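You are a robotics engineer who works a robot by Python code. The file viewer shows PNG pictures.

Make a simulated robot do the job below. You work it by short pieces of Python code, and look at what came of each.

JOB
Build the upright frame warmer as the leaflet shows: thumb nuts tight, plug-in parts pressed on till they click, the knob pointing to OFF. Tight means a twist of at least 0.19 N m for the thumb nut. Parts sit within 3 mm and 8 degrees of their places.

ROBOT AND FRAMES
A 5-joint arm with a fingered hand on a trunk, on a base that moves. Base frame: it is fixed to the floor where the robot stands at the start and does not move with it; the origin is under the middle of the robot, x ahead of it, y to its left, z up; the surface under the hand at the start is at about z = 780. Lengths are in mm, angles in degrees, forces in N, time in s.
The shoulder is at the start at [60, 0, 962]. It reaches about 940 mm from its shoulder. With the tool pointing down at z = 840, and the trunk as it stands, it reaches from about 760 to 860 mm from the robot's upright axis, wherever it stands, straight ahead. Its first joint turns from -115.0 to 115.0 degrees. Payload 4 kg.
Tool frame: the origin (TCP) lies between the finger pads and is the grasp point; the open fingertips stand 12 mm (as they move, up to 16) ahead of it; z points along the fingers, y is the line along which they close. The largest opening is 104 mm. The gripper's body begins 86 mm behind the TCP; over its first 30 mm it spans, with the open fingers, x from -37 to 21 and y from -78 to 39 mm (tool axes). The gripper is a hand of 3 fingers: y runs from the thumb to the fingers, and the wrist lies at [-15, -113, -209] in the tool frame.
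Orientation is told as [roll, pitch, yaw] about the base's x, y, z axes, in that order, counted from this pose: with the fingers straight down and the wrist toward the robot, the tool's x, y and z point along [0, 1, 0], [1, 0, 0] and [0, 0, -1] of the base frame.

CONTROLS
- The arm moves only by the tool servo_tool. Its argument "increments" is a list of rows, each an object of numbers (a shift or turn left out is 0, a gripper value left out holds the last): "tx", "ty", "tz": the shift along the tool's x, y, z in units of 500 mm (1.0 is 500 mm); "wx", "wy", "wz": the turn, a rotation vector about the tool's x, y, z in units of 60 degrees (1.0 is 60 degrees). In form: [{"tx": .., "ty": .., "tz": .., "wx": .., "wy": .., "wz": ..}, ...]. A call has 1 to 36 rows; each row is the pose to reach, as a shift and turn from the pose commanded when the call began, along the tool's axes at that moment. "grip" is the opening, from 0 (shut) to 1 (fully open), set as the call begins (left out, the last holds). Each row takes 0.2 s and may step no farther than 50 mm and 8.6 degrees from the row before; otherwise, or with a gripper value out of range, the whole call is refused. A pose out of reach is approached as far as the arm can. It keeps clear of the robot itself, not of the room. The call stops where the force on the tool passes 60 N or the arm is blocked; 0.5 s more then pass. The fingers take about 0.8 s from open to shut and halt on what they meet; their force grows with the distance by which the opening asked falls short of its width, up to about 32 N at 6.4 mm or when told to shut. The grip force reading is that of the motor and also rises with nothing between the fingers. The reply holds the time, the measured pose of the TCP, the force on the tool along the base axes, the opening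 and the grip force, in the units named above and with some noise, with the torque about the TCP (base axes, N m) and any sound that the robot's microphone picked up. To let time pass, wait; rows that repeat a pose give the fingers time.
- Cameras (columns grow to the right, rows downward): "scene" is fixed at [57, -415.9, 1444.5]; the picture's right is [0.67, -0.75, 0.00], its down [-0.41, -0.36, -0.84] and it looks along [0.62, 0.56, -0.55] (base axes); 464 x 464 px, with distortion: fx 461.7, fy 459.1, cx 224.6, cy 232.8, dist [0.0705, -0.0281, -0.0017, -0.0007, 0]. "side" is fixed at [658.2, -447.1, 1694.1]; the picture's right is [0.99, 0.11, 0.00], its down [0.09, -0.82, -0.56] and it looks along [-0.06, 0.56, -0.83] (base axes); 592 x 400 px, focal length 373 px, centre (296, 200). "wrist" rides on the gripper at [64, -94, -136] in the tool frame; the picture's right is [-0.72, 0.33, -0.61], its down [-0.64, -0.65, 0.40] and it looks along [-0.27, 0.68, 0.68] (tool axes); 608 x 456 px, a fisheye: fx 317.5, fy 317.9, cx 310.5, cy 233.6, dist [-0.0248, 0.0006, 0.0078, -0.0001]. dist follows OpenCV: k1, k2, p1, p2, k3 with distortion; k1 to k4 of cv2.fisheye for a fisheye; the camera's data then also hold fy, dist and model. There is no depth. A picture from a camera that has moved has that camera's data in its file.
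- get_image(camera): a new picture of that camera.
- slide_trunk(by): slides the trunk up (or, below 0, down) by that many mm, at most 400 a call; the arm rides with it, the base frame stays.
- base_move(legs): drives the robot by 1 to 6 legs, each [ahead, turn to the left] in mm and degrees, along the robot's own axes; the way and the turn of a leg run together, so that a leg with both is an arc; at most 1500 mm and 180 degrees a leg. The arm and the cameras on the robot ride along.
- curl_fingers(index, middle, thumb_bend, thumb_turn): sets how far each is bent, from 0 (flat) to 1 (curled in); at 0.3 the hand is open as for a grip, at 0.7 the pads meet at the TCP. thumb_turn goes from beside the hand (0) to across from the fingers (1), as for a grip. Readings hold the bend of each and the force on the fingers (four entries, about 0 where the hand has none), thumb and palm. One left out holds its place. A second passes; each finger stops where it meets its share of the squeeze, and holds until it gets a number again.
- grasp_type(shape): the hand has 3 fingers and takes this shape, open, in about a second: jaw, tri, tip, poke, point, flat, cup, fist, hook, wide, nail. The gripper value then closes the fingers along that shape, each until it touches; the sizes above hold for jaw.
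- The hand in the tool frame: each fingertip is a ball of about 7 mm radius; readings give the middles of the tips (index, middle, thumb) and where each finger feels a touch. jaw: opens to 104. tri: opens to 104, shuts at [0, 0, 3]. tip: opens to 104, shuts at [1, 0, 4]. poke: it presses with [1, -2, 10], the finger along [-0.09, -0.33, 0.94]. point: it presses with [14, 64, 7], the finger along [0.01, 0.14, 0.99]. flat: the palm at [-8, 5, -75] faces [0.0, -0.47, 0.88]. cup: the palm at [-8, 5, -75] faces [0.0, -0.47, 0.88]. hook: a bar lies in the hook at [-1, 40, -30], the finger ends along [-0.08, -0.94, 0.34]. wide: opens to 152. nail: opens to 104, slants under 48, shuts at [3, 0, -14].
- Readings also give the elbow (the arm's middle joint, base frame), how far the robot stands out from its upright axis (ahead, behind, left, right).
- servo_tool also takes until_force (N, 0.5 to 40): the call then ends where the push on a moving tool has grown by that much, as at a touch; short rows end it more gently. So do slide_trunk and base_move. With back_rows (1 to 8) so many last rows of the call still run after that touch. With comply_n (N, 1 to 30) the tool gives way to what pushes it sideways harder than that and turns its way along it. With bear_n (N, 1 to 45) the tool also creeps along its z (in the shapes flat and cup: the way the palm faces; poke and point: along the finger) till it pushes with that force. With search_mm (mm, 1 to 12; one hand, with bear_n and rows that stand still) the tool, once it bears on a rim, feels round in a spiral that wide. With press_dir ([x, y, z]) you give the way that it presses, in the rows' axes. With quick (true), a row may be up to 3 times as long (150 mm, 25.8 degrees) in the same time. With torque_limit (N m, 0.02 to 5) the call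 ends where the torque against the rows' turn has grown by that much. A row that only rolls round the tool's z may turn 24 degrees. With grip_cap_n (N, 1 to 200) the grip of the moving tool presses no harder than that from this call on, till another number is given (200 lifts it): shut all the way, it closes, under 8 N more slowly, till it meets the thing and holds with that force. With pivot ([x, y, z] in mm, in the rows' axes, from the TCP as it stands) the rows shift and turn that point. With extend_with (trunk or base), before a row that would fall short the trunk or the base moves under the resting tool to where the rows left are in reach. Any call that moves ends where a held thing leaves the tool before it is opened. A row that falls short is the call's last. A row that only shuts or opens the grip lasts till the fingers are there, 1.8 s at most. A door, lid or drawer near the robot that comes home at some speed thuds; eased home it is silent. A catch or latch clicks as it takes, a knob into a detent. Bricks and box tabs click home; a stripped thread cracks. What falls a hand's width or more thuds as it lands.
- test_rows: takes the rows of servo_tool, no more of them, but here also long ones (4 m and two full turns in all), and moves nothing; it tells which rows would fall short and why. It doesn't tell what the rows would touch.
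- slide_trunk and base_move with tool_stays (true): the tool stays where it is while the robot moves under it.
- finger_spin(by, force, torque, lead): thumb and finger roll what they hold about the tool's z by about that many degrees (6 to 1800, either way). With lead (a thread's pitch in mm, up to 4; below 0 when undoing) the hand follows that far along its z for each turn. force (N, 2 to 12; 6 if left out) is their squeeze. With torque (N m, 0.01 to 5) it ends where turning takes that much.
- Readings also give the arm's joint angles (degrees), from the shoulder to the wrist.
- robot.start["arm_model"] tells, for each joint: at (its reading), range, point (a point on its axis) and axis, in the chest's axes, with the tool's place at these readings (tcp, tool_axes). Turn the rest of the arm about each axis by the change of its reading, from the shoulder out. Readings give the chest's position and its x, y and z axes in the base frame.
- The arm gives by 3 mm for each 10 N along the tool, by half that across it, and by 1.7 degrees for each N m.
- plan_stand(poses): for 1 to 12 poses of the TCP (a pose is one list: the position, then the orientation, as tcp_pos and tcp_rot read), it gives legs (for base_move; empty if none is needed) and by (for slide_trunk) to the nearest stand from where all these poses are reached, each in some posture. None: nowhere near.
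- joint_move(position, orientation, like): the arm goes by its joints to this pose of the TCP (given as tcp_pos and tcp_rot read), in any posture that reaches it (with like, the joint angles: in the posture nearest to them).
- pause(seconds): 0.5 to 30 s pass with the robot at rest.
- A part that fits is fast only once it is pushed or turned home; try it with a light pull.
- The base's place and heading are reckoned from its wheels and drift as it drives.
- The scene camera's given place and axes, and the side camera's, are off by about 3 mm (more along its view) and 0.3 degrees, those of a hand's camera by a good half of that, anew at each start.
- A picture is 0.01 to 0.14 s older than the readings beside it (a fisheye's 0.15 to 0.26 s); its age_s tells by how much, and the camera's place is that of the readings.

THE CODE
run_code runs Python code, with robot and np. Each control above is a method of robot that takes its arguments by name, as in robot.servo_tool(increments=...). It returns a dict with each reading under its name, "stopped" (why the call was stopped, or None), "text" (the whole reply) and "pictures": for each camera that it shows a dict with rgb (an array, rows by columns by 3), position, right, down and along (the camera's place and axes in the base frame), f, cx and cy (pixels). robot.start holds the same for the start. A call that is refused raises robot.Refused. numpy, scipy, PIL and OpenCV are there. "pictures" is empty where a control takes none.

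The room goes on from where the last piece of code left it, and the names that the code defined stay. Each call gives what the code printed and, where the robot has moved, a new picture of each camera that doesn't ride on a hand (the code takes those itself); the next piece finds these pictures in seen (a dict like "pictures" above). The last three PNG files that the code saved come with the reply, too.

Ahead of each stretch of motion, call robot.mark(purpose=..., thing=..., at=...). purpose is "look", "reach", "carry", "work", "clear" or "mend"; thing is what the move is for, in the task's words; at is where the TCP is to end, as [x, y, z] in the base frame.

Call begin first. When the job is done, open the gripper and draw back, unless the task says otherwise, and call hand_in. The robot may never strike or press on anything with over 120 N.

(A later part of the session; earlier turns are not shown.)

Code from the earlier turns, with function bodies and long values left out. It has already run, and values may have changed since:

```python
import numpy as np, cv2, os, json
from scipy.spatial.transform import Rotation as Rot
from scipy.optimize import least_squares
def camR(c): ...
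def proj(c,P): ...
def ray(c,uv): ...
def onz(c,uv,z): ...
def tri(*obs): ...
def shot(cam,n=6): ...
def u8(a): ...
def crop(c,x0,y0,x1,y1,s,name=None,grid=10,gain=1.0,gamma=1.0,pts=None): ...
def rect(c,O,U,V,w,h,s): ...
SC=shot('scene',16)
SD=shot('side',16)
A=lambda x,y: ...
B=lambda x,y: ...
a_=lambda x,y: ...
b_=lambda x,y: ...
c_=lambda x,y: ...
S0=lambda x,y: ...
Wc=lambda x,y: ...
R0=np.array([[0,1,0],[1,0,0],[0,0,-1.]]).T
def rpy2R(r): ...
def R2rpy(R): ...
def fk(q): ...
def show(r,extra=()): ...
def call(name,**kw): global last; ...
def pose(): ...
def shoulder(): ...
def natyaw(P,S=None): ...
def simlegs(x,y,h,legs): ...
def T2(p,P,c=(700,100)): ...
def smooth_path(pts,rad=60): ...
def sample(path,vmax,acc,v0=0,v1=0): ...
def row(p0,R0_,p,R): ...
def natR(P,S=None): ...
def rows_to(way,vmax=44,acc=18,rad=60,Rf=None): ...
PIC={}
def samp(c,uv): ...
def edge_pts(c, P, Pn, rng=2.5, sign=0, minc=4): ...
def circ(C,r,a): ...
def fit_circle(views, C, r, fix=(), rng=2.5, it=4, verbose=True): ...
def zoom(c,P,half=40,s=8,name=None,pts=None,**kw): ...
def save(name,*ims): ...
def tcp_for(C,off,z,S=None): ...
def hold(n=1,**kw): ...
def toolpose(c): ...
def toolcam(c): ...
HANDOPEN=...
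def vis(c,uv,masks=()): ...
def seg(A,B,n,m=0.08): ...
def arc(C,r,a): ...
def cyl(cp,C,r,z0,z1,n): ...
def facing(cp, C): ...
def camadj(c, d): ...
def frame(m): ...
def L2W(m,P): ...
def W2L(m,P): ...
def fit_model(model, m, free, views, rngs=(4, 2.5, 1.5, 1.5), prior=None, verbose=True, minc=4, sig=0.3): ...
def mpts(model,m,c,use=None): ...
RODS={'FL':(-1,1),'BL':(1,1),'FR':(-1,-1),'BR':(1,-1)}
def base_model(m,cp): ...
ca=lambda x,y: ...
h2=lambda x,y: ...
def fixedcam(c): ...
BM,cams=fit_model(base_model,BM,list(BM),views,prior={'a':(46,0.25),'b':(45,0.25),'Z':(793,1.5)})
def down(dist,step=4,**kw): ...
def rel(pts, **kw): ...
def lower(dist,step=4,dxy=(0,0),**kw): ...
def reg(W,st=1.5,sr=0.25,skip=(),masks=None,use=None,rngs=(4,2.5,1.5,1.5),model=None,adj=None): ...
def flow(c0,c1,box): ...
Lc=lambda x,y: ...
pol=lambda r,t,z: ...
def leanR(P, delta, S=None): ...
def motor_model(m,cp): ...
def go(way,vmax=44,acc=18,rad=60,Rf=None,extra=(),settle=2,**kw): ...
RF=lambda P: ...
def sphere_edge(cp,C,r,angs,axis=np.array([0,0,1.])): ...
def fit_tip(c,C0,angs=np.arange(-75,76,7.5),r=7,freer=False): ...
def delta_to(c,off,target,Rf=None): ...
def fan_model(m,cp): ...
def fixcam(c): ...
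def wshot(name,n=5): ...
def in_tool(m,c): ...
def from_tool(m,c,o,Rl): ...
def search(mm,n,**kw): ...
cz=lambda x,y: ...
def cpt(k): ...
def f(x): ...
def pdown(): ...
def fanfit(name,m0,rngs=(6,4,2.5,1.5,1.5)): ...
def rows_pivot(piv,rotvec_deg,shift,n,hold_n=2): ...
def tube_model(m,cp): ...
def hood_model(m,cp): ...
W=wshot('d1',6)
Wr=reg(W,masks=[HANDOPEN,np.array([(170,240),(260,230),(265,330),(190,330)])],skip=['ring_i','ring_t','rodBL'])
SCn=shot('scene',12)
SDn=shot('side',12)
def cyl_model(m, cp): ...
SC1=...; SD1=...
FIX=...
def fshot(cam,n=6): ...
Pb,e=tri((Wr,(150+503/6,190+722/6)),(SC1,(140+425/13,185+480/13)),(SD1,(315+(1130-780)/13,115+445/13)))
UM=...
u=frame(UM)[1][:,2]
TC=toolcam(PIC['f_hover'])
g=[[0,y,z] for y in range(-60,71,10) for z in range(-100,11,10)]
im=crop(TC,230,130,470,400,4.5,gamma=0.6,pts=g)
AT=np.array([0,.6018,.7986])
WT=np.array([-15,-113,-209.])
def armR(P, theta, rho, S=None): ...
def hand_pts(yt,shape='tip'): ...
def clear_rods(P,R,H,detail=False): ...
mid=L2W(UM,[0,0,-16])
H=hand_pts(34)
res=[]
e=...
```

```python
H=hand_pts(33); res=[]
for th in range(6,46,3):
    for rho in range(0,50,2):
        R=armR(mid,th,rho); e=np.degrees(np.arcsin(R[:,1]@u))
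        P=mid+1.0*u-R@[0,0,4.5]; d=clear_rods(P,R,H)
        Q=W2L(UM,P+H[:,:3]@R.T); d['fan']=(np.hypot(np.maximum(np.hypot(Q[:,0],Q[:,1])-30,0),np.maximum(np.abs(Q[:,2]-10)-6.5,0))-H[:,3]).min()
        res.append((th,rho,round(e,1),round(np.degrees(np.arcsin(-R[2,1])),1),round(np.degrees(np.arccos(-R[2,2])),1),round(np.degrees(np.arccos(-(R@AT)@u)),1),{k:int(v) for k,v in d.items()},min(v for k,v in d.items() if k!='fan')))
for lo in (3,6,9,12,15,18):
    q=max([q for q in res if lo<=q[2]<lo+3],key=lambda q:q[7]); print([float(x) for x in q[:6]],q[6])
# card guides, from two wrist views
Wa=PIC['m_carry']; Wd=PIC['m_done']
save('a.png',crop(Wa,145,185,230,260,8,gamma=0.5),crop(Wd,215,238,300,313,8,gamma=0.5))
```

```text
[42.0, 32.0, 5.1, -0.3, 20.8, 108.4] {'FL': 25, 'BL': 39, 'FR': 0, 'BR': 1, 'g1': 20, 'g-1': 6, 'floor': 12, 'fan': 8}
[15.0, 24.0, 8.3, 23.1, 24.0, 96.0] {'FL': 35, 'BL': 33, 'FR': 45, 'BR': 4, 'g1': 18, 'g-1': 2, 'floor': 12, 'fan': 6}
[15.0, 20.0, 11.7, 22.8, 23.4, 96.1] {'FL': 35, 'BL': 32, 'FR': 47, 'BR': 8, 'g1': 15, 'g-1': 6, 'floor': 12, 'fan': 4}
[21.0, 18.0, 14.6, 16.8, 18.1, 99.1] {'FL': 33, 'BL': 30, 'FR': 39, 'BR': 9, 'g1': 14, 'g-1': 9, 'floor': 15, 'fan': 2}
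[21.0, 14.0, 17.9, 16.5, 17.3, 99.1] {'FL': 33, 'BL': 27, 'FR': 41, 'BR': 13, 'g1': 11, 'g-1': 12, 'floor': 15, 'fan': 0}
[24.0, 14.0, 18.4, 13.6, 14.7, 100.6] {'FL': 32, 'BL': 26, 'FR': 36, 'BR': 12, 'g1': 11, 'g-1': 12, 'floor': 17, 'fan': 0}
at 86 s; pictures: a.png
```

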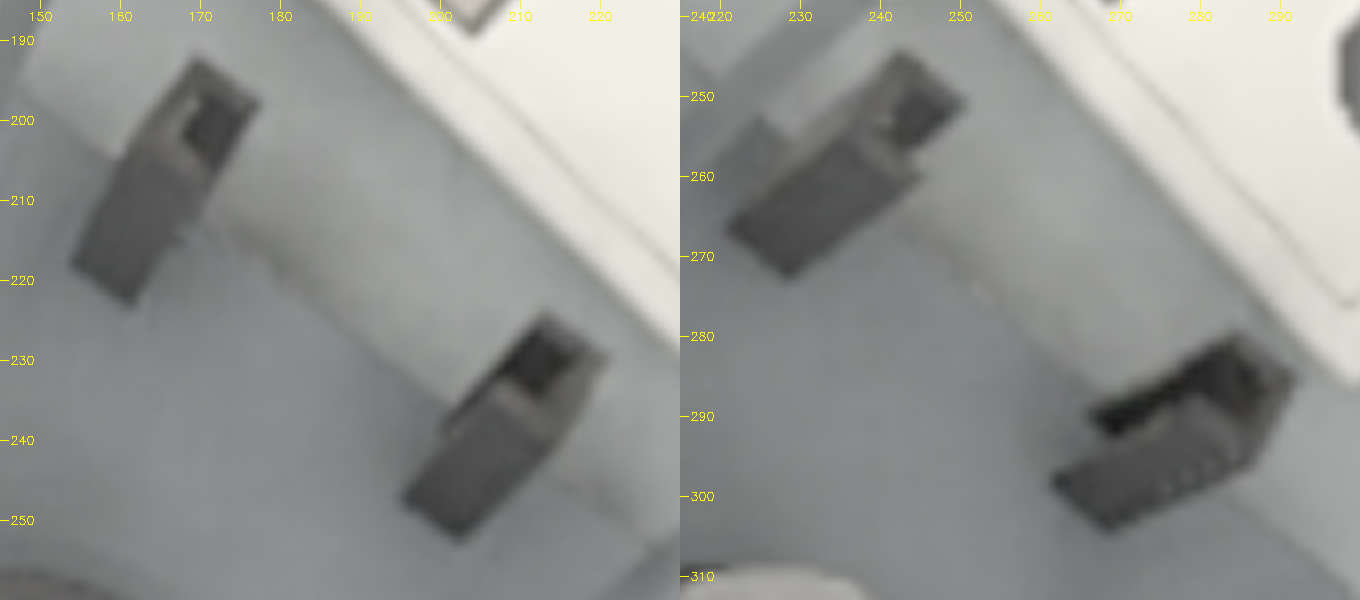

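```python
Wa=reg(PIC['m_carry'],skip=['tipBR']); Wd=reg(PIC['m_done'],masks=[HANDOPEN],skip=['ring_i','ring_t','rodBR','tipBR'],st=3)
ga=lambda x,y:(145+x/8,185+y/8); gd=lambda x,y:(215+(x-680)/8,238+y/8)
for k,a,b in [('L fbl',(68,262),(722,228)),('L fbr',(133,310),(789,282)),('L tbl',(197,56),(902,47)),('L tbr',(262,102),(968,102)),('R fbl',(398,500),(1047,482)),('R fbr',(460,545),(1108,535)),('R tbl',(547,312),(1238,330)),('R tbr',(610,358),(1298,380)),('R tfr',(550,435),(1255,460))]:
    P,e=tri((Wa,ga(*a)),(Wd,gd(*b))); print(k,W2L(BM,P).round(1),e[0])
TH,RH=16,20
Rg=armR(mid,TH,RH); Pg=mid-1.0*u-Rg@[0,0,4.5]; print(Pg,R2rpy(Rg),Rg[:,2])
for s in (0,20,40,60,80,100):
    for nm,dv in (('tool',-Rg[:,2]),('mix',np.array([0.15,-0.05,1]))):
        print(s,nm,{k:int(v) for k,v in clear_rods(Pg+s*dv,Rg,H).items()})
ut=Rg.T@u; ut[1]=0; ut/=np.linalg.norm(ut); print('axis in tool',ut)
SPOT=np.array([530,-20,780+25.6])
for th in (60,70,75,80):
    best=max(((armR(SPOT,th,rho)@ut)[2],rho) for rho in range(-170,171,1)); R=armR(SPOT,th,best[1]); P=SPOT-R@[0,0,4.5]
    Q=P+H[:,:3]@R.T; low=Q[:,2]-H[:,3]; over=Q[:,0]>455-H[:,3]
    print(th,best[1],'tilt',np.degrees(np.arccos(best[0])).round(1),'pinch line tilt',np.degrees(np.arcsin(R[2,1])).round(1),'lowest',low.min().round(1),low[over].min().round(1),robot.test_rows(increments=[row(*pose(),P,R)])['text'].split('\n')[0])
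```

```text
{}
  view n 196 med 0.15 adj [-0.12 -0.26 -0.05 -0.14 -0.02 -0.03]
  tool [697.82 271.14 947.12] [-0.47  0.03  1.13]
{}
  view n 127 med 0.14 adj [-0.64  1.12 -3.64  0.01 -0.05 -0.08]
  tool [700.01 346.93 930.18] [ 0.09 -0.31  7.74]
L fbl [64.5 31.7 -0.5] [-0.1  0.2]
L fbr [64.1 21.1  0.3] [-0.1  0.1]
L tbl [78.  31.2 34.7] [-0.  0.]
L tbr [77.4 21.3 35.8] [-0.1  0.1]
R fbl [ 65.4 -21.6  -1.6] [ 0.1 -0.1]
R fbr [ 63.2 -31.3   1.3] [-0.1  0.1]
R tbl [ 78.2 -22.   34. ] [-0.1  0.2]
R tbr [ 77.3 -31.5  35.2] [-0.1  0.3]
R tfr [ 61.1 -29.2  39.2] [0. 0.]
[720.08864719 352.64551478 833.13359363] [ 5.82822698 21.81698097 -9.9576853 ] [-0.34659282  0.16394931 -0.92357676]
0 tool {'FL': 35, 'BL': 34, 'FR': 44, 'BR': 6, 'g1': 17, 'g-1': 4, 'floor': 12}
0 mix {'FL': 35, 'BL': 34, 'FR': 44, 'BR': 6, 'g1': 17, 'g-1': 4, 'floor': 12}
20 tool {'FL': 42, 'BL': 38, 'FR': 60, 'BR': 16, 'g1': 19, 'g-1': 7, 'floor': 31}
20 mix {'FL': 38, 'BL': 37, 'FR': 59, 'BR': 15, 'g1': 18, 'g-1': 10, 'floor': 32}
40 tool {'FL': 50, 'BL': 41, 'FR': 61, 'BR': 16, 'g1': 29, 'g-1': 17, 'floor': 49}
40 mix {'FL': 41, 'BL': 39, 'FR': 61, 'BR': 18, 'g1': 27, 'g-1': 23, 'floor': 52}
60 tool {'FL': 59, 'BL': 41, 'FR': 65, 'BR': 19, 'g1': 44, 'g-1': 33, 'floor': 68}
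60 mix {'FL': 45, 'BL': 41, 'FR': 64, 'BR': 21, 'g1': 43, 'g-1': 40, 'floor': 72}
80 tool {'FL': 69, 'BL': 44, 'FR': 71, 'BR': 32, 'g1': 62, 'g-1': 50, 'floor': 86}
80 mix {'FL': 54, 'BL': 43, 'FR': 69, 'BR': 31, 'g1': 62, 'g-1': 58, 'floor': 92}
100 tool {'FL': 82, 'BL': 54, 'FR': 80, 'BR': 36, 'g1': 80, 'g-1': 69, 'floor': 105}
100 mix {'FL': 67, 'BL': 49, 'FR': 79, 'BR': 37, 'g1': 81, 'g-1': 77, 'floor': 112}
axis in tool [ 0.99992813  0.         -0.01198893]
60 90 tilt 29.5 pinch line tilt -17.5 lowest 788.4 788.4 would fall short: row 1 (row 1: the arm can't take that pose from this posture; short by 353.0 mm and 103.0 degrees; another posture of the arm reaches the last pose; with extend_with the robot looks for a place from which the rows are in reach)
70 90 tilt 19.5 pinch line tilt -11.9 lowest 789.0 789.0 would fall short: row 1 (row 1: the arm can't take that pose from this posture; short by 381.0 mm and 112.0 degrees; another posture of the arm reaches the last pose; with extend_with the robot looks for a place from which the rows are in reach)
75 90 tilt 14.5 pinch line tilt -9.0 lowest 779.8 788.2 would fall short: row 1 (row 1: the arm can't take that pose from this posture; short by 381.0 mm and 112.0 degrees; another posture of the arm reaches the last pose; with extend_with the robot looks for a place from which the rows are in reach)
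80 90 tilt 9.5 pinch line tilt -6.0 lowest 769.4 785.2 would fall short: row 1 (row 1: the arm can't take that pose from this posture; short by 390.0 mm and 114.0 degrees; another posture of the arm reaches the last pose; with extend_with the robot looks for a place from which the rows are in reach)
at 86 s; pictures: scene, side
```

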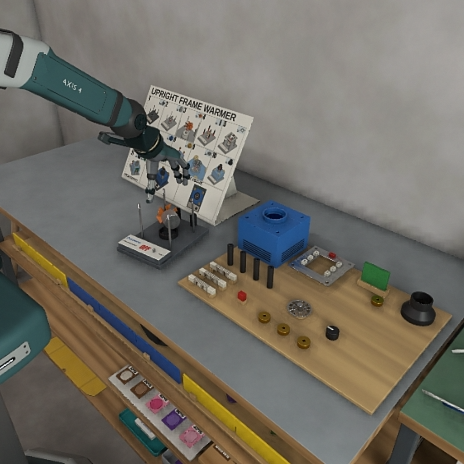

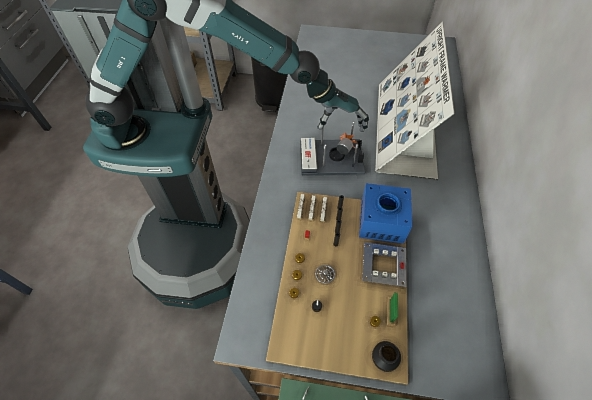

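```python
def th_rho(p=None,R=None):
    if p is None: p,R=pose()
    f=lambda x:Rot.from_matrix(armR(p,x[0],x[1]).T@R).as_rotvec()
    return min((least_squares(f,x0) for x0 in ([37,0],[60,90],[20,-60])),key=lambda s:s.cost).x
def rows5(way,vmax=44,acc=18,rad=50,wdeg=5.8):
    # way: [x,y,z,theta,rho]; degrees are weighed as wdeg mm so that turns keep under the row limit
    p0,Rc=pose(); q0=np.r_[p0,th_rho()]; Wt=np.array([1,1,1,wdeg,wdeg])
    path=smooth_path([q0*Wt]+[np.asarray(w,float)*Wt for w in way],rad)
    s=np.r_[0,np.cumsum(np.linalg.norm(np.diff(path,axis=0),axis=1))]
    _,fr=sample(np.c_[s,0*s,0*s],vmax,acc)
    Q=np.stack([np.interp(fr*s[-1],s,path[:,k]) for k in range(5)],1)/Wt
    return [row(p0,Rc,q[:3],armR(q[:3],q[3],q[4])) for q in Q],Q
def go5(way,settle=2,extra=(),test=False,vmax=44,acc=18,rad=50,wdeg=5.8,**kw):
    rows,Q=rows5(way,vmax,acc,rad,wdeg); rows=rows+[rows[-1]]*settle
    if test: print(len(rows),robot.test_rows(increments=rows)['text']); return Q
    r=call('servo_tool',increments=rows,**kw); show(r,extra); return r
TH,RH=16,18.5
Rg=armR(mid,TH,RH); Pg=mid-1.0*u-Rg@[0,0,4.5]; UP=np.array([0.2,-0.05,1.0])
print({k:int(v) for k,v in clear_rods(Pg,Rg,hand_pts(32.5)).items()})
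way=[[*(Pg+UP*92),TH+4,RH-4],[*(Pg+UP*45),TH,RH]]
Q=go5(way,test=True,vmax=34,acc=14,rad=30)
for q in Q: print(q.round(),{k:int(v) for k,v in clear_rods(q[:3],armR(q[:3],q[3],q[4]),hand_pts(40)).items() if len(k)==2 and k[0]!='g'})
```

```text
{'FL': 35, 'BL': 32, 'FR': 45, 'BR': 8, 'g1': 16, 'g-1': 6, 'floor': 13}
10 every row is in reach
fingertips at the last pose, as now bent (base frame): [[782.0, 350.0, 855.0], [779.0, 334.0, 852.0], [672.0, 359.0, 898.0]]
[704. 338. 927.  36.   1.] {'FL': 46, 'BL': 47, 'FR': 40, 'BR': 37}
[709. 339. 927.  33.   3.] {'FL': 47, 'BL': 46, 'FR': 44, 'BR': 36}
[718. 342. 926.  29.   7.] {'FL': 48, 'BL': 47, 'FR': 52, 'BR': 35}
[727. 345. 926.  25.  10.] {'FL': 52, 'BL': 48, 'FR': 60, 'BR': 37}
[735. 347. 921.  21.  14.] {'FL': 54, 'BL': 49, 'FR': 67, 'BR': 38}
[734. 349. 901.  18.  17.] {'FL': 45, 'BL': 47, 'FR': 64, 'BR': 28}
[730. 350. 884.  17.  18.] {'FL': 40, 'BL': 45, 'FR': 61, 'BR': 21}
[729. 350. 878.  16.  18.] {'FL': 39, 'BL': 44, 'FR': 61, 'BR': 20}
at 86 s; pictures: scene, side
```

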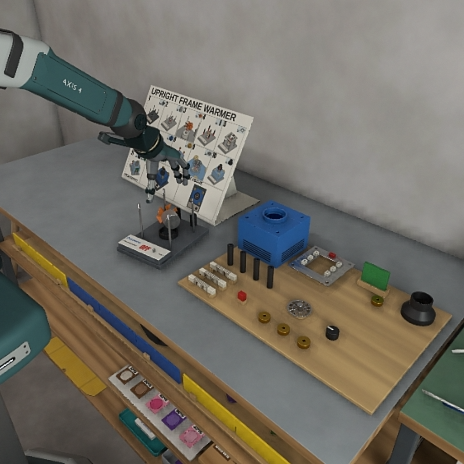

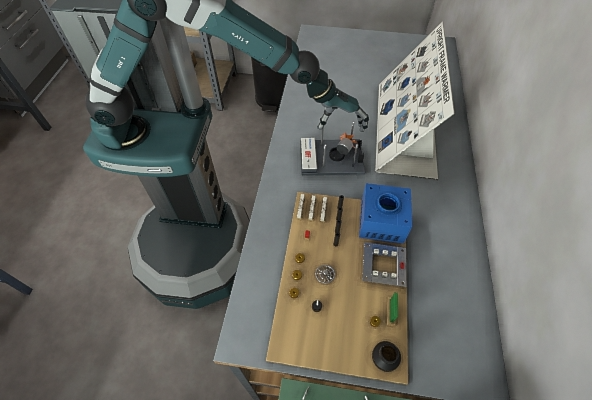

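```python
robot.mark(purpose='mend',thing='motor',at=[float(x) for x in Pg.round()])
r=call('grasp_type',shape='tip')
r=go5(way,vmax=34,acc=14,rad=30,grip=0.5,extra=['fingertips'])
W=wshot('d2'); UMASK=np.array([(215,220),(330,220),(330,380),(215,380)])
Wr=reg(W,masks=[HANDOPEN,UMASK],skip=['ring_i','ring_t','rodBR','tipBR'])
crop(Wr,60,100,420,456,3.2,'a.png',gamma=0.7,pts=np.r_[mpts(base_model,BM,Wr),mpts(cyl_model,UM,Wr)])
```

```text
stopped=None | time=88.7 | tcp_pos=[727.7, 350.1, 878.0] | tcp_rot=[5.4, 22.1, -9.2] | contact_force=[0.5, 0.4, -0.1] | ft_torque=[0.01, 0.01, -0.03] | gripper_width=51.6 | grip_force=0.0 | fingertips=[[0.4, 32.9, 4.0], [-9.3, -3.7, -47.3], [0.1, -34.5, 3.3]]
   > mean force: [0.31, -0.24, -0.55]
   > joints allow a turn about the tool's z of: [0.0, 0.0]
d2 tool by camera [727.5 349.1 878.1] [ 5.34 22.1  -9.13]
{}
  view n 87 med 0.21 adj [-1.52  0.31 -0.16  0.07 -0.12 -0.11]
  tool [725.94 349.4  877.93] [ 5.44 21.99 -9.21]
at 89 s; pictures: scene, side, a.png
```

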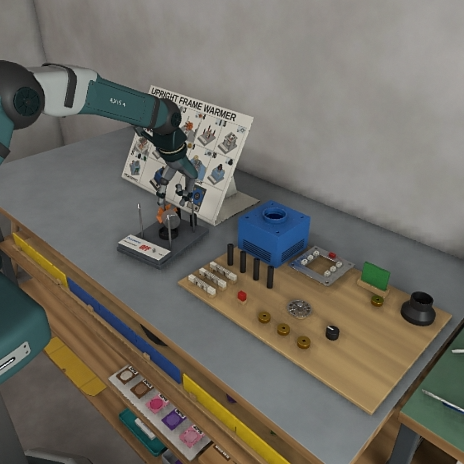

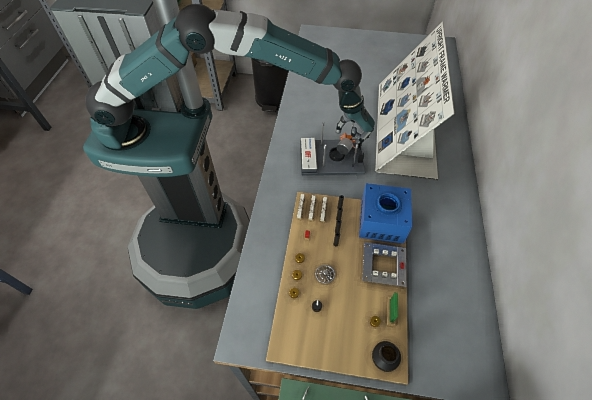

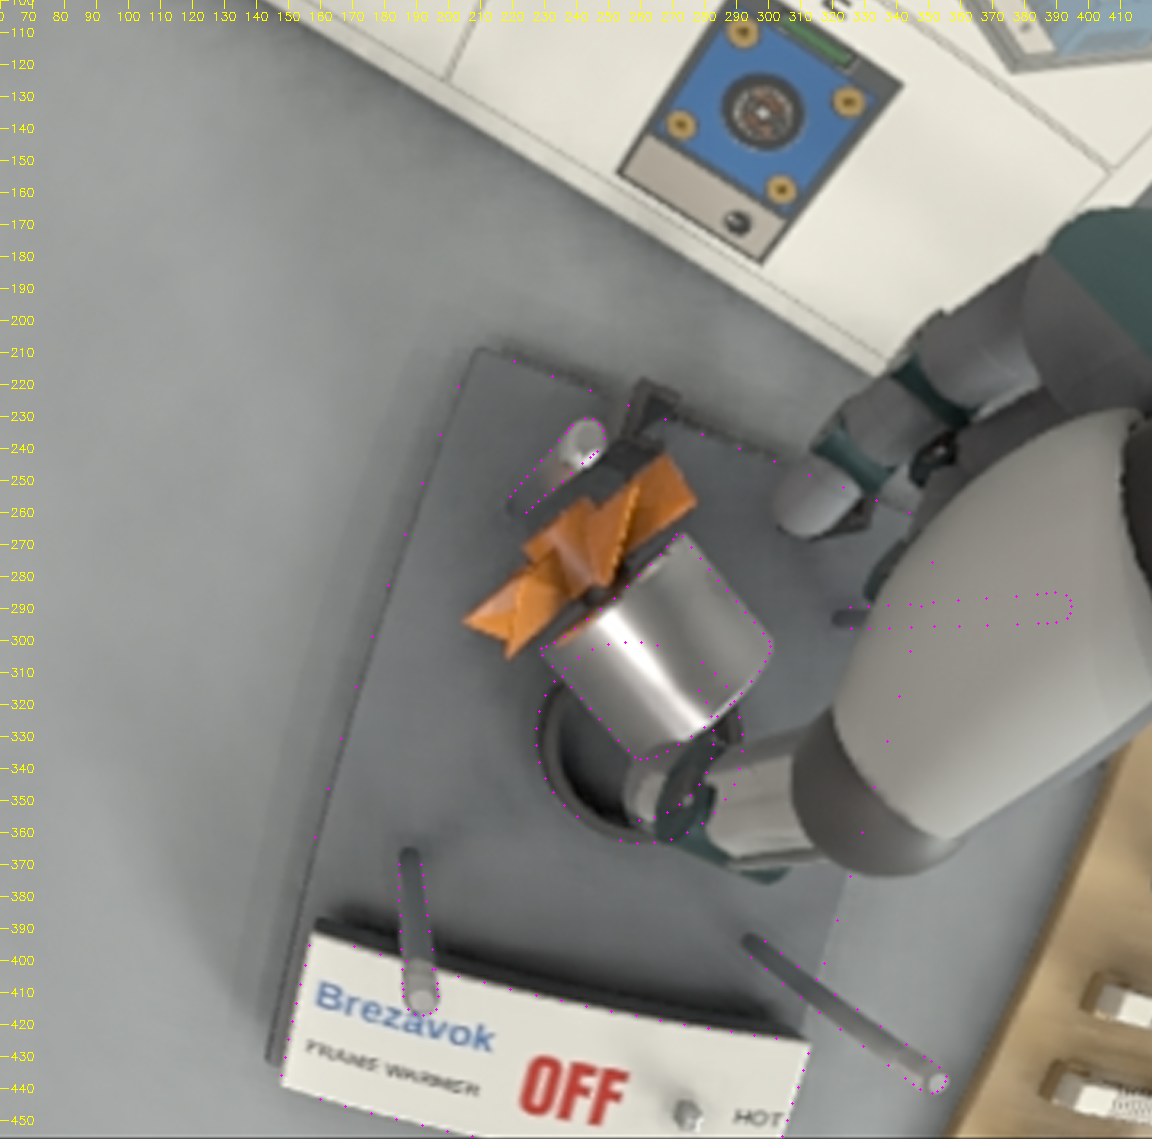

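```python
p,R=toolpose(Wr); Pg=mid-1.0*u-R@[0,-0.5,3.0]; d=Pg-p; print(d)
path=smooth_path([[0,0,0],d-22*R[:,2],d],15); P,_=sample(path,5,5)
r=rel(list(P),until_force=6,extra=['fingertips'])
if r['stopped'] is None:
    r=hold(3,grip=0.0,grip_cap_n=22)
W=wshot('d3'); crop(W,180,180,400,400,5,'a.png',gamma=0.7)
```

```text
[ -5.89473749   3.45005517 -46.37000173]
stopped=None | time=91.3 | tcp_pos=[722.9, 353.7, 831.0] | tcp_rot=[5.4, 22.1, -9.1] | contact_force=[0.0, -0.5, 1.0] | ft_torque=[0.0, 0.01, -0.02] | gripper_width=51.6 | grip_force=0.0 | fingertips=[[0.4, 32.9, 4.0], [-9.3, -3.7, -47.3], [0.1, -34.5, 3.3]]
   > joints allow a turn about the tool's z of: [0.0, 0.0]
stopped=None | time=92.8 | tcp_pos=[722.9, 353.6, 830.9] | tcp_rot=[5.4, 22.1, -9.2] | contact_force=[-0.1, -0.9, 0.2] | ft_torque=[0.01, 0.01, 0.01] | gripper_width=35.5 | grip_force=21.7 | fingertips=[[0.2, 23.9, 3.0], [-9.3, -3.6, -53.2], [0.6, -26.4, 3.0]] | finger forces=[19.8, 0.0, 0.0, 0.0, 19.2, 0.0]
   > mean force: [-0.25, -0.32, -0.2]
   > touch: [[-0.5, 19.5, 2.9], -, [-1.8, -22.0, 3.2]]
   > joints allow a turn about the tool's z of: [0.0, 0.0]
d3 tool by camera [722.2 352.4 831.5] [ 5.47 22.02 -8.95]
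at 93 s; pictures: scene, side, a.png
```

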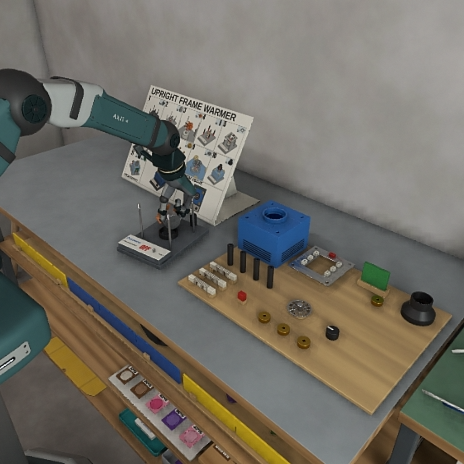

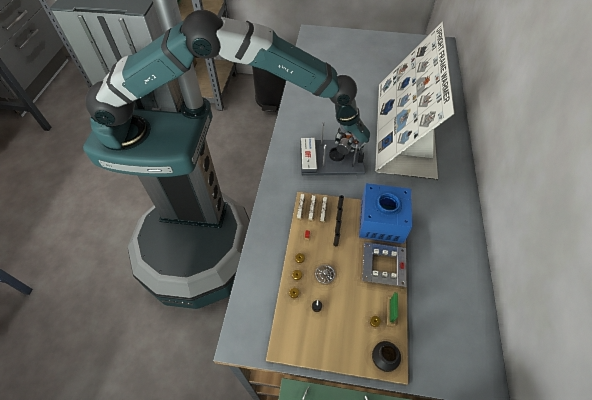

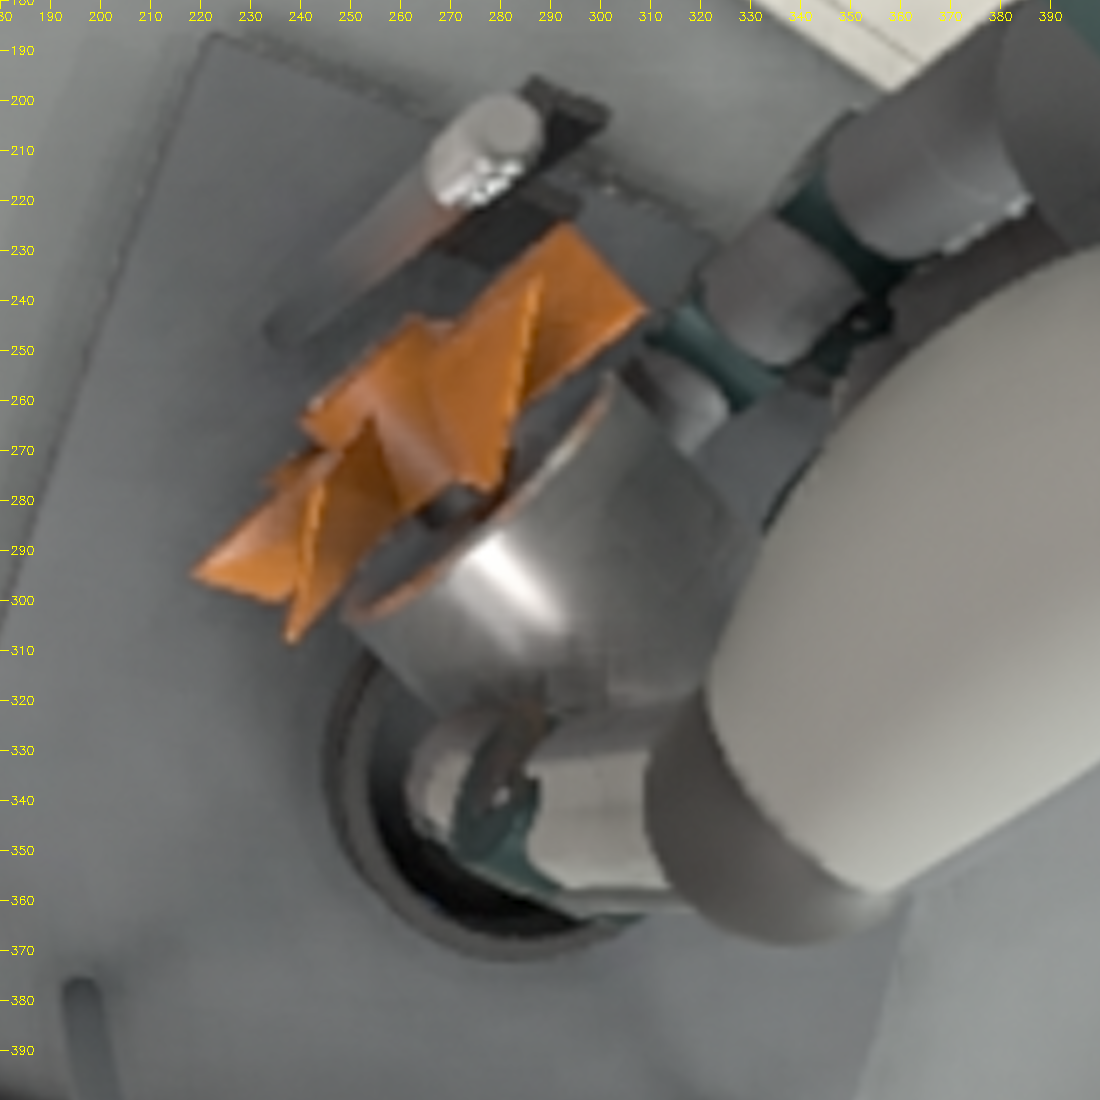

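```python
Wr=reg(W,masks=[HANDOPEN,np.array([(215,220),(330,220),(330,340),(215,340)])],skip=['ring_i','ring_t','rodBR','tipBR'])
MOT=np.array([(305,245),(330,230),(340,250),(335,285),(608,300),(608,456),(260,365),(260,325),(285,312),(322,318),(335,285),(320,272)],np.float32)
UM2,_=fit_model(cyl_model,UM,['X','Y','yaw','ry'],[dict(cam=Wr,masks=[MOT],skip=['bot'])],rngs=(4,3,2,1.5))
oU,RU=in_tool(UM2,Wr); print('top centre in tool',oU.round(1),'axis in tool',RU[:,2].round(3))
path=smooth_path([[0,0,0],-2*u+[0,0,12],-5*u+[0,0,35],-6*u+[0,0,120]],15); P,_=sample(path,26,6)
r=rel(list(P)+[P[-1]],extra=['fingertips','finger forces'])
W=wshot('d4'); UM3=from_tool(UM2,W,oU,RU)
UM3,_=fit_model(cyl_model,UM3,['X','Y','yaw','ry'],[dict(cam=W,masks=[MOT],skip=['bot'])],rngs=(5,3,2,1.5))
oU,RU=in_tool(UM3,W); print('top centre in tool',oU.round(1),'axis in tool',RU[:,2].round(3))
SCn=fshot('scene'); SDn=fshot('side')
save('a.png',crop(W,200,200,360,360,4.5,gamma=0.7,pts=mpts(cyl_model,UM3,W)),zoom(SCn,L2W(UM3,[0,0,-10]),22,14,pts=mpts(cyl_model,UM3,SCn)))
```

```text
{}
  view n 84 med 0.23 adj [-1.12  0.25 -0.2  -0.02  0.   -0.2 ]
  tool [721.08 352.61 831.33] [ 5.45 22.02 -9.16]
{'X': '724.49±0.27', 'Y': '368.53±0.45', 'yaw': '70.00±0.62', 'ry': '88.29±1.67'}
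  view n 22 med 0.17 adj [0. 0. 0. 0. 0. 0.]
top centre in tool [16.1  1.5  3. ] axis in tool [ 0.987  0.163 -0.004]
stopped=None | time=95.0 | tcp_pos=[719.6, 347.8, 951.5] | tcp_rot=[5.4, 21.8, -9.2] | contact_force=[0.2, 0.3, -1.8] | ft_torque=[0.01, 0.03, -0.03] | gripper_width=35.3 | grip_force=22.0 | fingertips=[[-0.3, 23.6, 3.7], [-8.8, -3.9, -57.8], [0.3, -25.2, 2.8]] | finger forces=[19.3, 0.1, 0.1, 0.1, 18.6, 0.0]
   > touch: [[-0.3, 20.6, 3.1], -, [-0.5, -20.7, 3.1]]
   > joints allow a turn about the tool's z of: [0.0, 0.0]
d4 tool by camera [719.2 347.5 952.8] [ 5.39 21.96 -9.06]
{'X': '722.83±0.28', 'Y': '362.94±0.47', 'yaw': '66.93±0.66', 'ry': '89.26±1.74'}
  view n 23 med 0.17 adj [0. 0. 0. 0. 0. 0.]
top centre in tool [15.6  1.7  2.8] axis in tool [0.983 0.182 0.005]
at 95 s; pictures: scene, side, a.png
```

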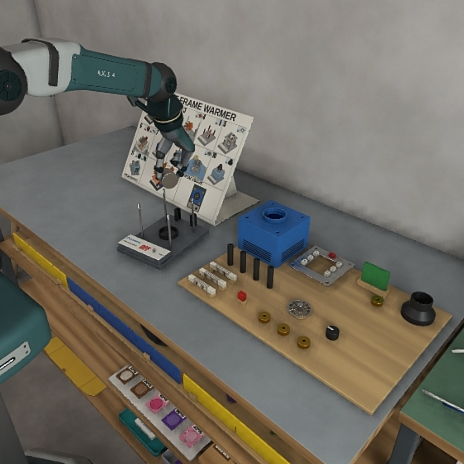

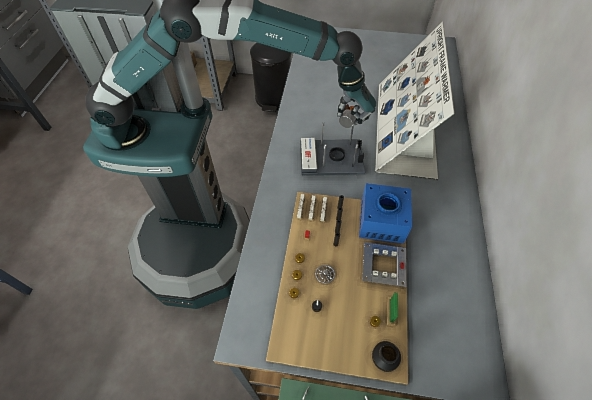

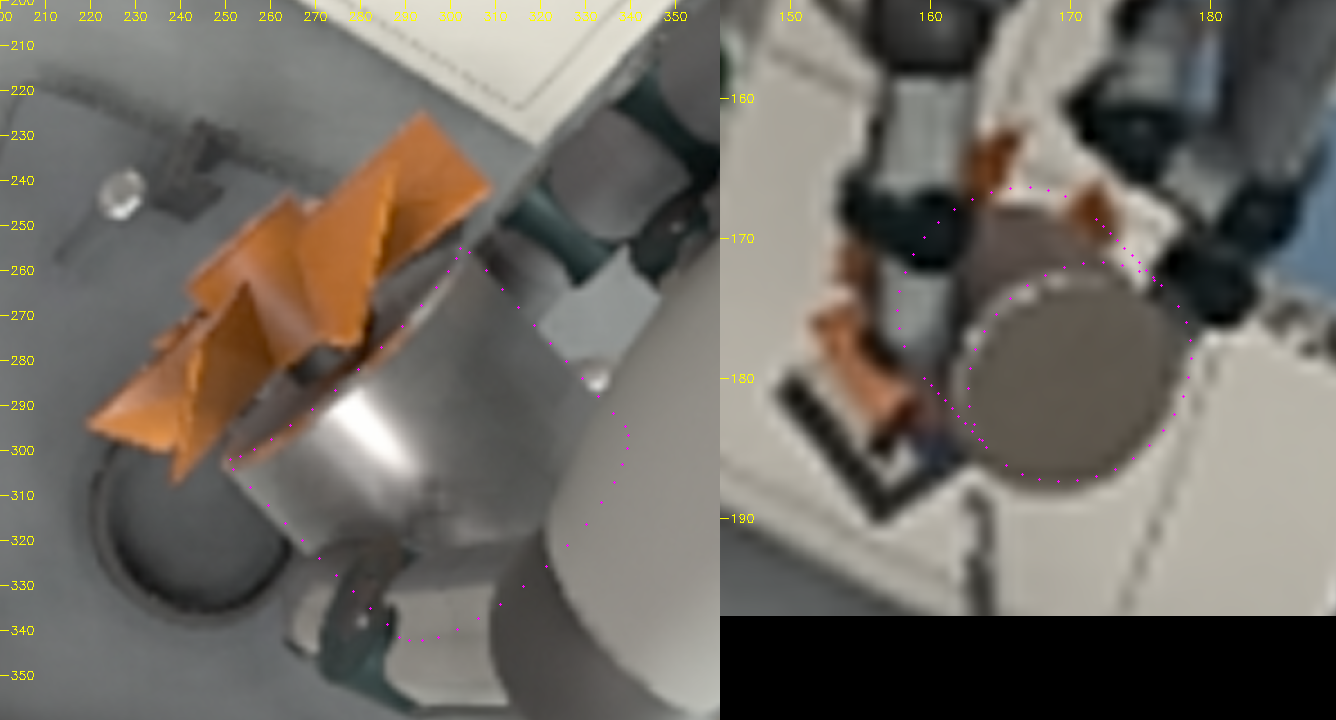

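```python
ut=RU[:,2]; cU=oU-16.2*ut; H=hand_pts(33)
def plan_spot(xy,th):
    C=np.array([*xy,806.]); best=max(((armR(C,th,rho)@ut)[2],rho) for rho in range(40,140,1)); rho=best[1]; R=armR(C,th,rho); t=np.arccos(best[0])
    C[2]=780+16.2*np.cos(t)+20.2*np.sin(t); P=C-R@cU
    Q=P+H[:,:3]@R.T; low=Q[:,2]-H[:,3]; over=Q[:,0]>460-H[:,3]
    print(xy,th,rho,'tilt',np.degrees(t).round(1),'lean dir',(R@ut).round(2),'lowest',low[over].min().round(1),Q[over][low[over].argmin()].round(),'max x',(Q[:,0]+H[:,3]).max().round())
    return P,rho
for xy in ((525,60),(522,-20),(520,-80)):
    for th in (72,77):
        P,rho=plan_spot(xy,th)
        Q=go5([[640,200,955,35,45],[P[0],P[1],P[2]+70,th-4,rho-4],[P[0],P[1],P[2],th,rho]],test=True)
```

```text
(525, 60) 72 82 tilt 24.5 lean dir [ 0.36 -0.2   0.91] lowest 791.7 [499.  23. 800.] max x 539.0
20 would fall short: row 15, 16, 17, 18, 19, 20 (row 15: joint 3 at its end (1 is at the shoulder); short by 22.0 mm and 6.0 degrees; the last pose is in reach with the trunk moved by 100.0 mm; with extend_with the robot looks for a place from which the rows are in reach)
fingertips at the last pose, as now bent (base frame): [[530.0, 35.0, 801.0], [465.0, 51.0, 814.0], [521.0, 84.0, 805.0]]
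(525, 60) 77 82 tilt 19.5 lean dir [ 0.29 -0.16  0.94] lowest 790.1 [499.  23. 799.] max x 540.0
20 would fall short: row 14, 15, 16, 17, 18, 19, 20 (row 14: joint 3 at its end (1 is at the shoulder); short by 6.0 mm and 2.0 degrees; the last pose is in reach with the trunk moved by 100.0 mm; with extend_with the robot looks for a place from which the rows are in reach)
fingertips at the last pose, as now bent (base frame): [[530.0, 35.0, 801.0], [465.0, 51.0, 809.0], [521.0, 84.0, 803.0]]
(522, -20) 72 82 tilt 24.5 lean dir [ 0.33 -0.25  0.91] lowest 791.7 [491. -53. 800.] max x 532.0
21 every row is in reach
fingertips at the last pose, as now bent (base frame): [[524.0, -46.0, 801.0], [462.0, -21.0, 814.0], [522.0, 4.0, 805.0]]
(522, -20) 77 82 tilt 19.5 lean dir [ 0.27 -0.2   0.94] lowest 790.1 [491. -53. 799.] max x 532.0
21 every row is in reach
fingertips at the last pose, as now bent (base frame): [[524.0, -46.0, 801.0], [461.0, -20.0, 809.0], [522.0, 4.0, 803.0]]
(520, -80) 72 82 tilt 24.5 lean dir [ 0.31 -0.28  0.91] lowest 791.7 [ 486. -110.  800.] max x 531.0
21 every row is in reach
fingertips at the last pose, as now bent (base frame): [[520.0, -106.0, 801.0], [460.0, -76.0, 815.0], [522.0, -56.0, 805.0]]
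(520, -80) 77 82 tilt 19.5 lean dir [ 0.25 -0.22  0.94] lowest 790.1 [ 486. -110.  799.] max x 531.0
22 every row is in reach
fingertips at the last pose, as now bent (base frame): [[520.0, -106.0, 801.0], [460.0, -75.0, 809.0], [522.0, -56.0, 803.0]]
at 95 s; pictures: scene, side
```

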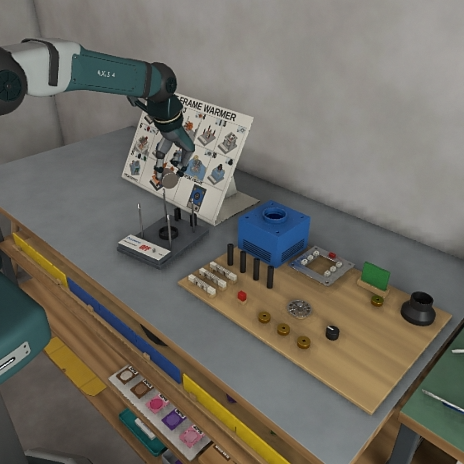

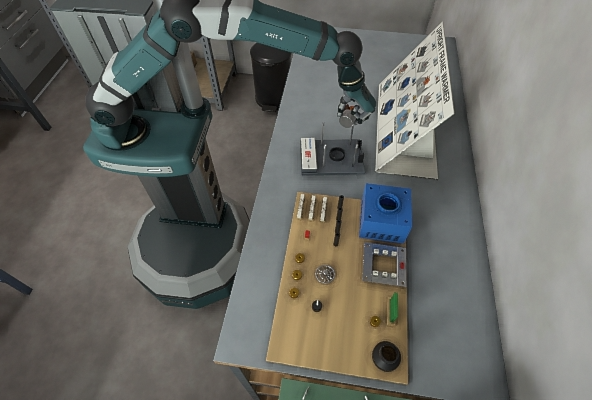

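```python
P,rho=plan_spot((526,-40),76)
robot.mark(purpose='mend',thing='motor',at=[float(x) for x in P.round()])
r=go5([[640,180,958,35,45],[P[0],P[1],P[2]+75,72,rho-4],[P[0],P[1],P[2]+14,76,rho]],vmax=40,acc=12,extra=['fingertips','finger forces','joint angles'])
W=wshot('d5'); UM4=from_tool(UM3,W,oU,RU)
SCn=fshot('scene'); SDn=fshot('side')
save('a.png',crop(W,200,200,360,360,4.5,gamma=0.7,pts=mpts(cyl_model,UM4,W)),zoom(SDn,L2W(UM4,[0,0,-10])-[40,0,0],50,7,pts=mpts(cyl_model,UM4,SDn)))
```

```text
(526, -40) 76 82 tilt 20.5 lean dir [ 0.28 -0.22  0.94] lowest 790.4 [494. -72. 799.] max x 535.0
stopped=None | time=99.7 | tcp_pos=[523.6, -42.2, 816.7] | tcp_rot=[74.2, 2.1, -90.2] | contact_force=[0.6, -0.4, -1.5] | ft_torque=[0.0, -0.02, -0.04] | gripper_width=34.9 | grip_force=22.0 | fingertips=[[-0.3, 23.6, 3.7], [-8.8, -3.9, -57.8], [-1.1, -25.1, 1.3]] | finger forces=[18.5, 0.1, 0.0, 0.1, 18.3, 0.1] | joint angles=[-52.7, 50.4, 0.0, 135.1, 0.0, -81.6, 82.0]
   > mean force: [-0.04, -0.31, -1.39]
   > touch: [[-0.1, 21.1, 4.1], -, [-1.9, -21.1, 2.0]]
   > joints allow a turn about the tool's z of: [30.0, 0.0]
d5 tool by camera [522.9 -41.5 816.9] [ 74.13   2.1  -90.15]
at 100 s; pictures: scene, side, a.png
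```

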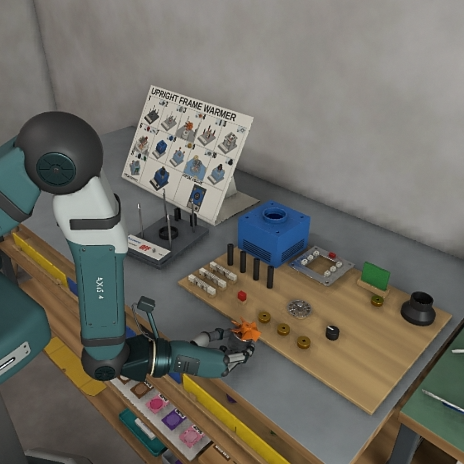

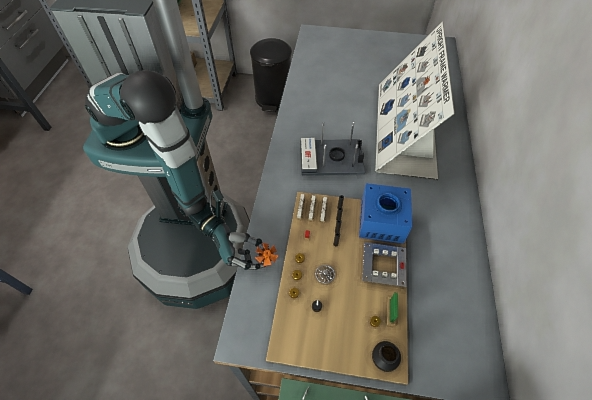

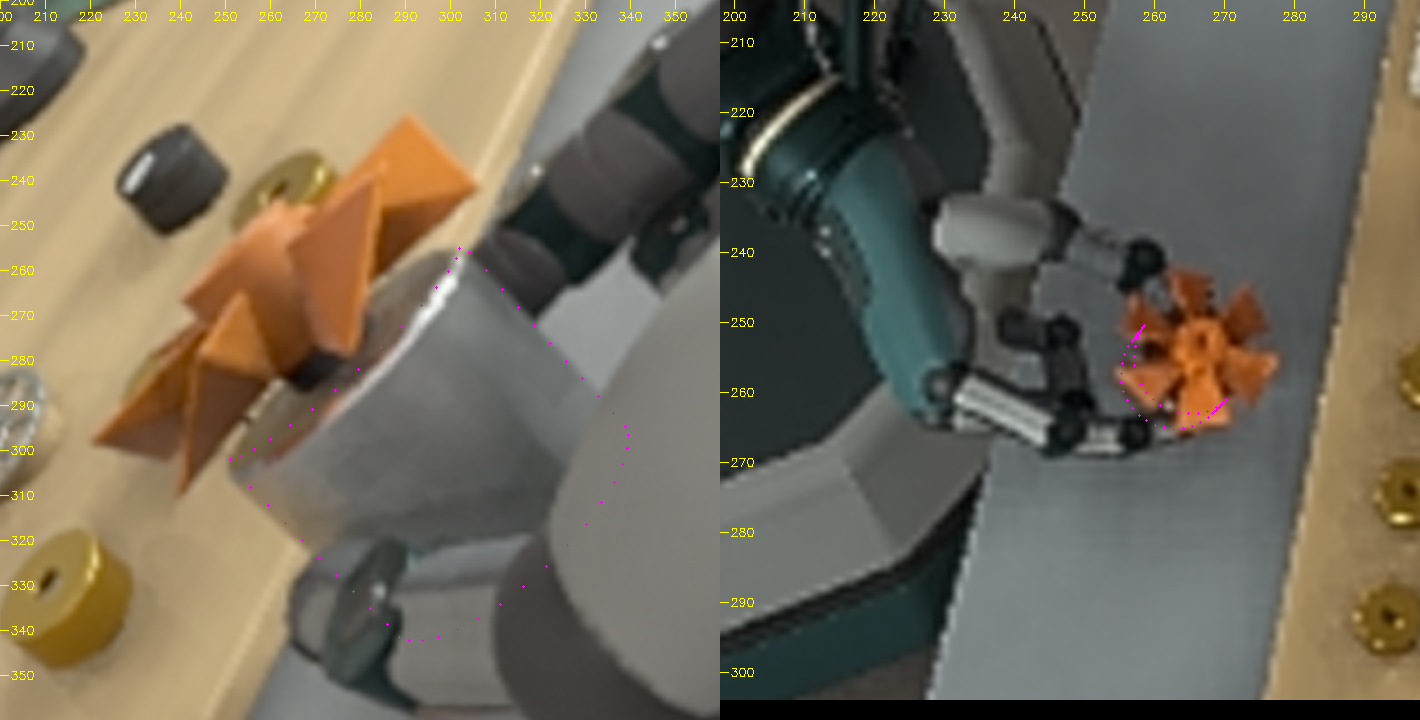

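```python
r=lower(24,2,until_force=3,extra=['finger forces'])
if r['stopped']:
    r=rel([[-1,0.7,-1.2],[-2,1.4,-2.4],[-3,2,-3.4],[-3,2,-3.4]],grip=0.0,grip_cap_n=3,extra=['finger forces'])
    W=wshot('d6'); SCn=fshot('scene')
    save('a.png',crop(W,200,200,360,360,4.5,gamma=0.7),zoom(SCn,pose()[0],30,12))
```

```text
stopped=stopped in row 10: the force on the tool changed by as much as was asked; the commanded pose now lies on the row's line, as far along as the tool got | time=102.1 | tcp_pos=[524.0, -42.5, 802.7] | tcp_rot=[74.2, 2.0, -90.2] | contact_force=[-0.8, -0.3, -0.5] | ft_torque=[0.0, -0.04, -0.03] | gripper_width=34.6 | grip_force=21.7 | finger forces=[19.0, 0.0, 0.0, 0.1, 19.6, 0.0]
   > touch: [[0.3, 19.3, 4.0], -, [-0.3, -21.4, 2.9]]
   > joints allow a turn about the tool's z of: [30.0, 0.0]
   > stopped in row 10: the force on the tool changed by as much as was asked; the commanded pose now lies on the row's line, as far along as the tool got
stopped=None | time=103.4 | tcp_pos=[522.0, -39.1, 798.6] | tcp_rot=[74.2, 2.0, -90.2] | contact_force=[-0.9, -0.9, 0.7] | ft_torque=[-0.04, -0.01, 0.04] | gripper_width=39.4 | grip_force=3.3 | finger forces=[3.0, 0.0, 0.1, 0.0, 3.0, 0.0]
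   > touch: [[0.9, 19.8, 4.3], -, [-1.0, -21.5, 3.9]]
   > joints allow a turn about the tool's z of: [30.0, 0.0]
d6 tool by camera [520.3 -40.2 799.3] [ 74.17   1.94 -90.21]
at 103 s; pictures: scene, side, a.png
```

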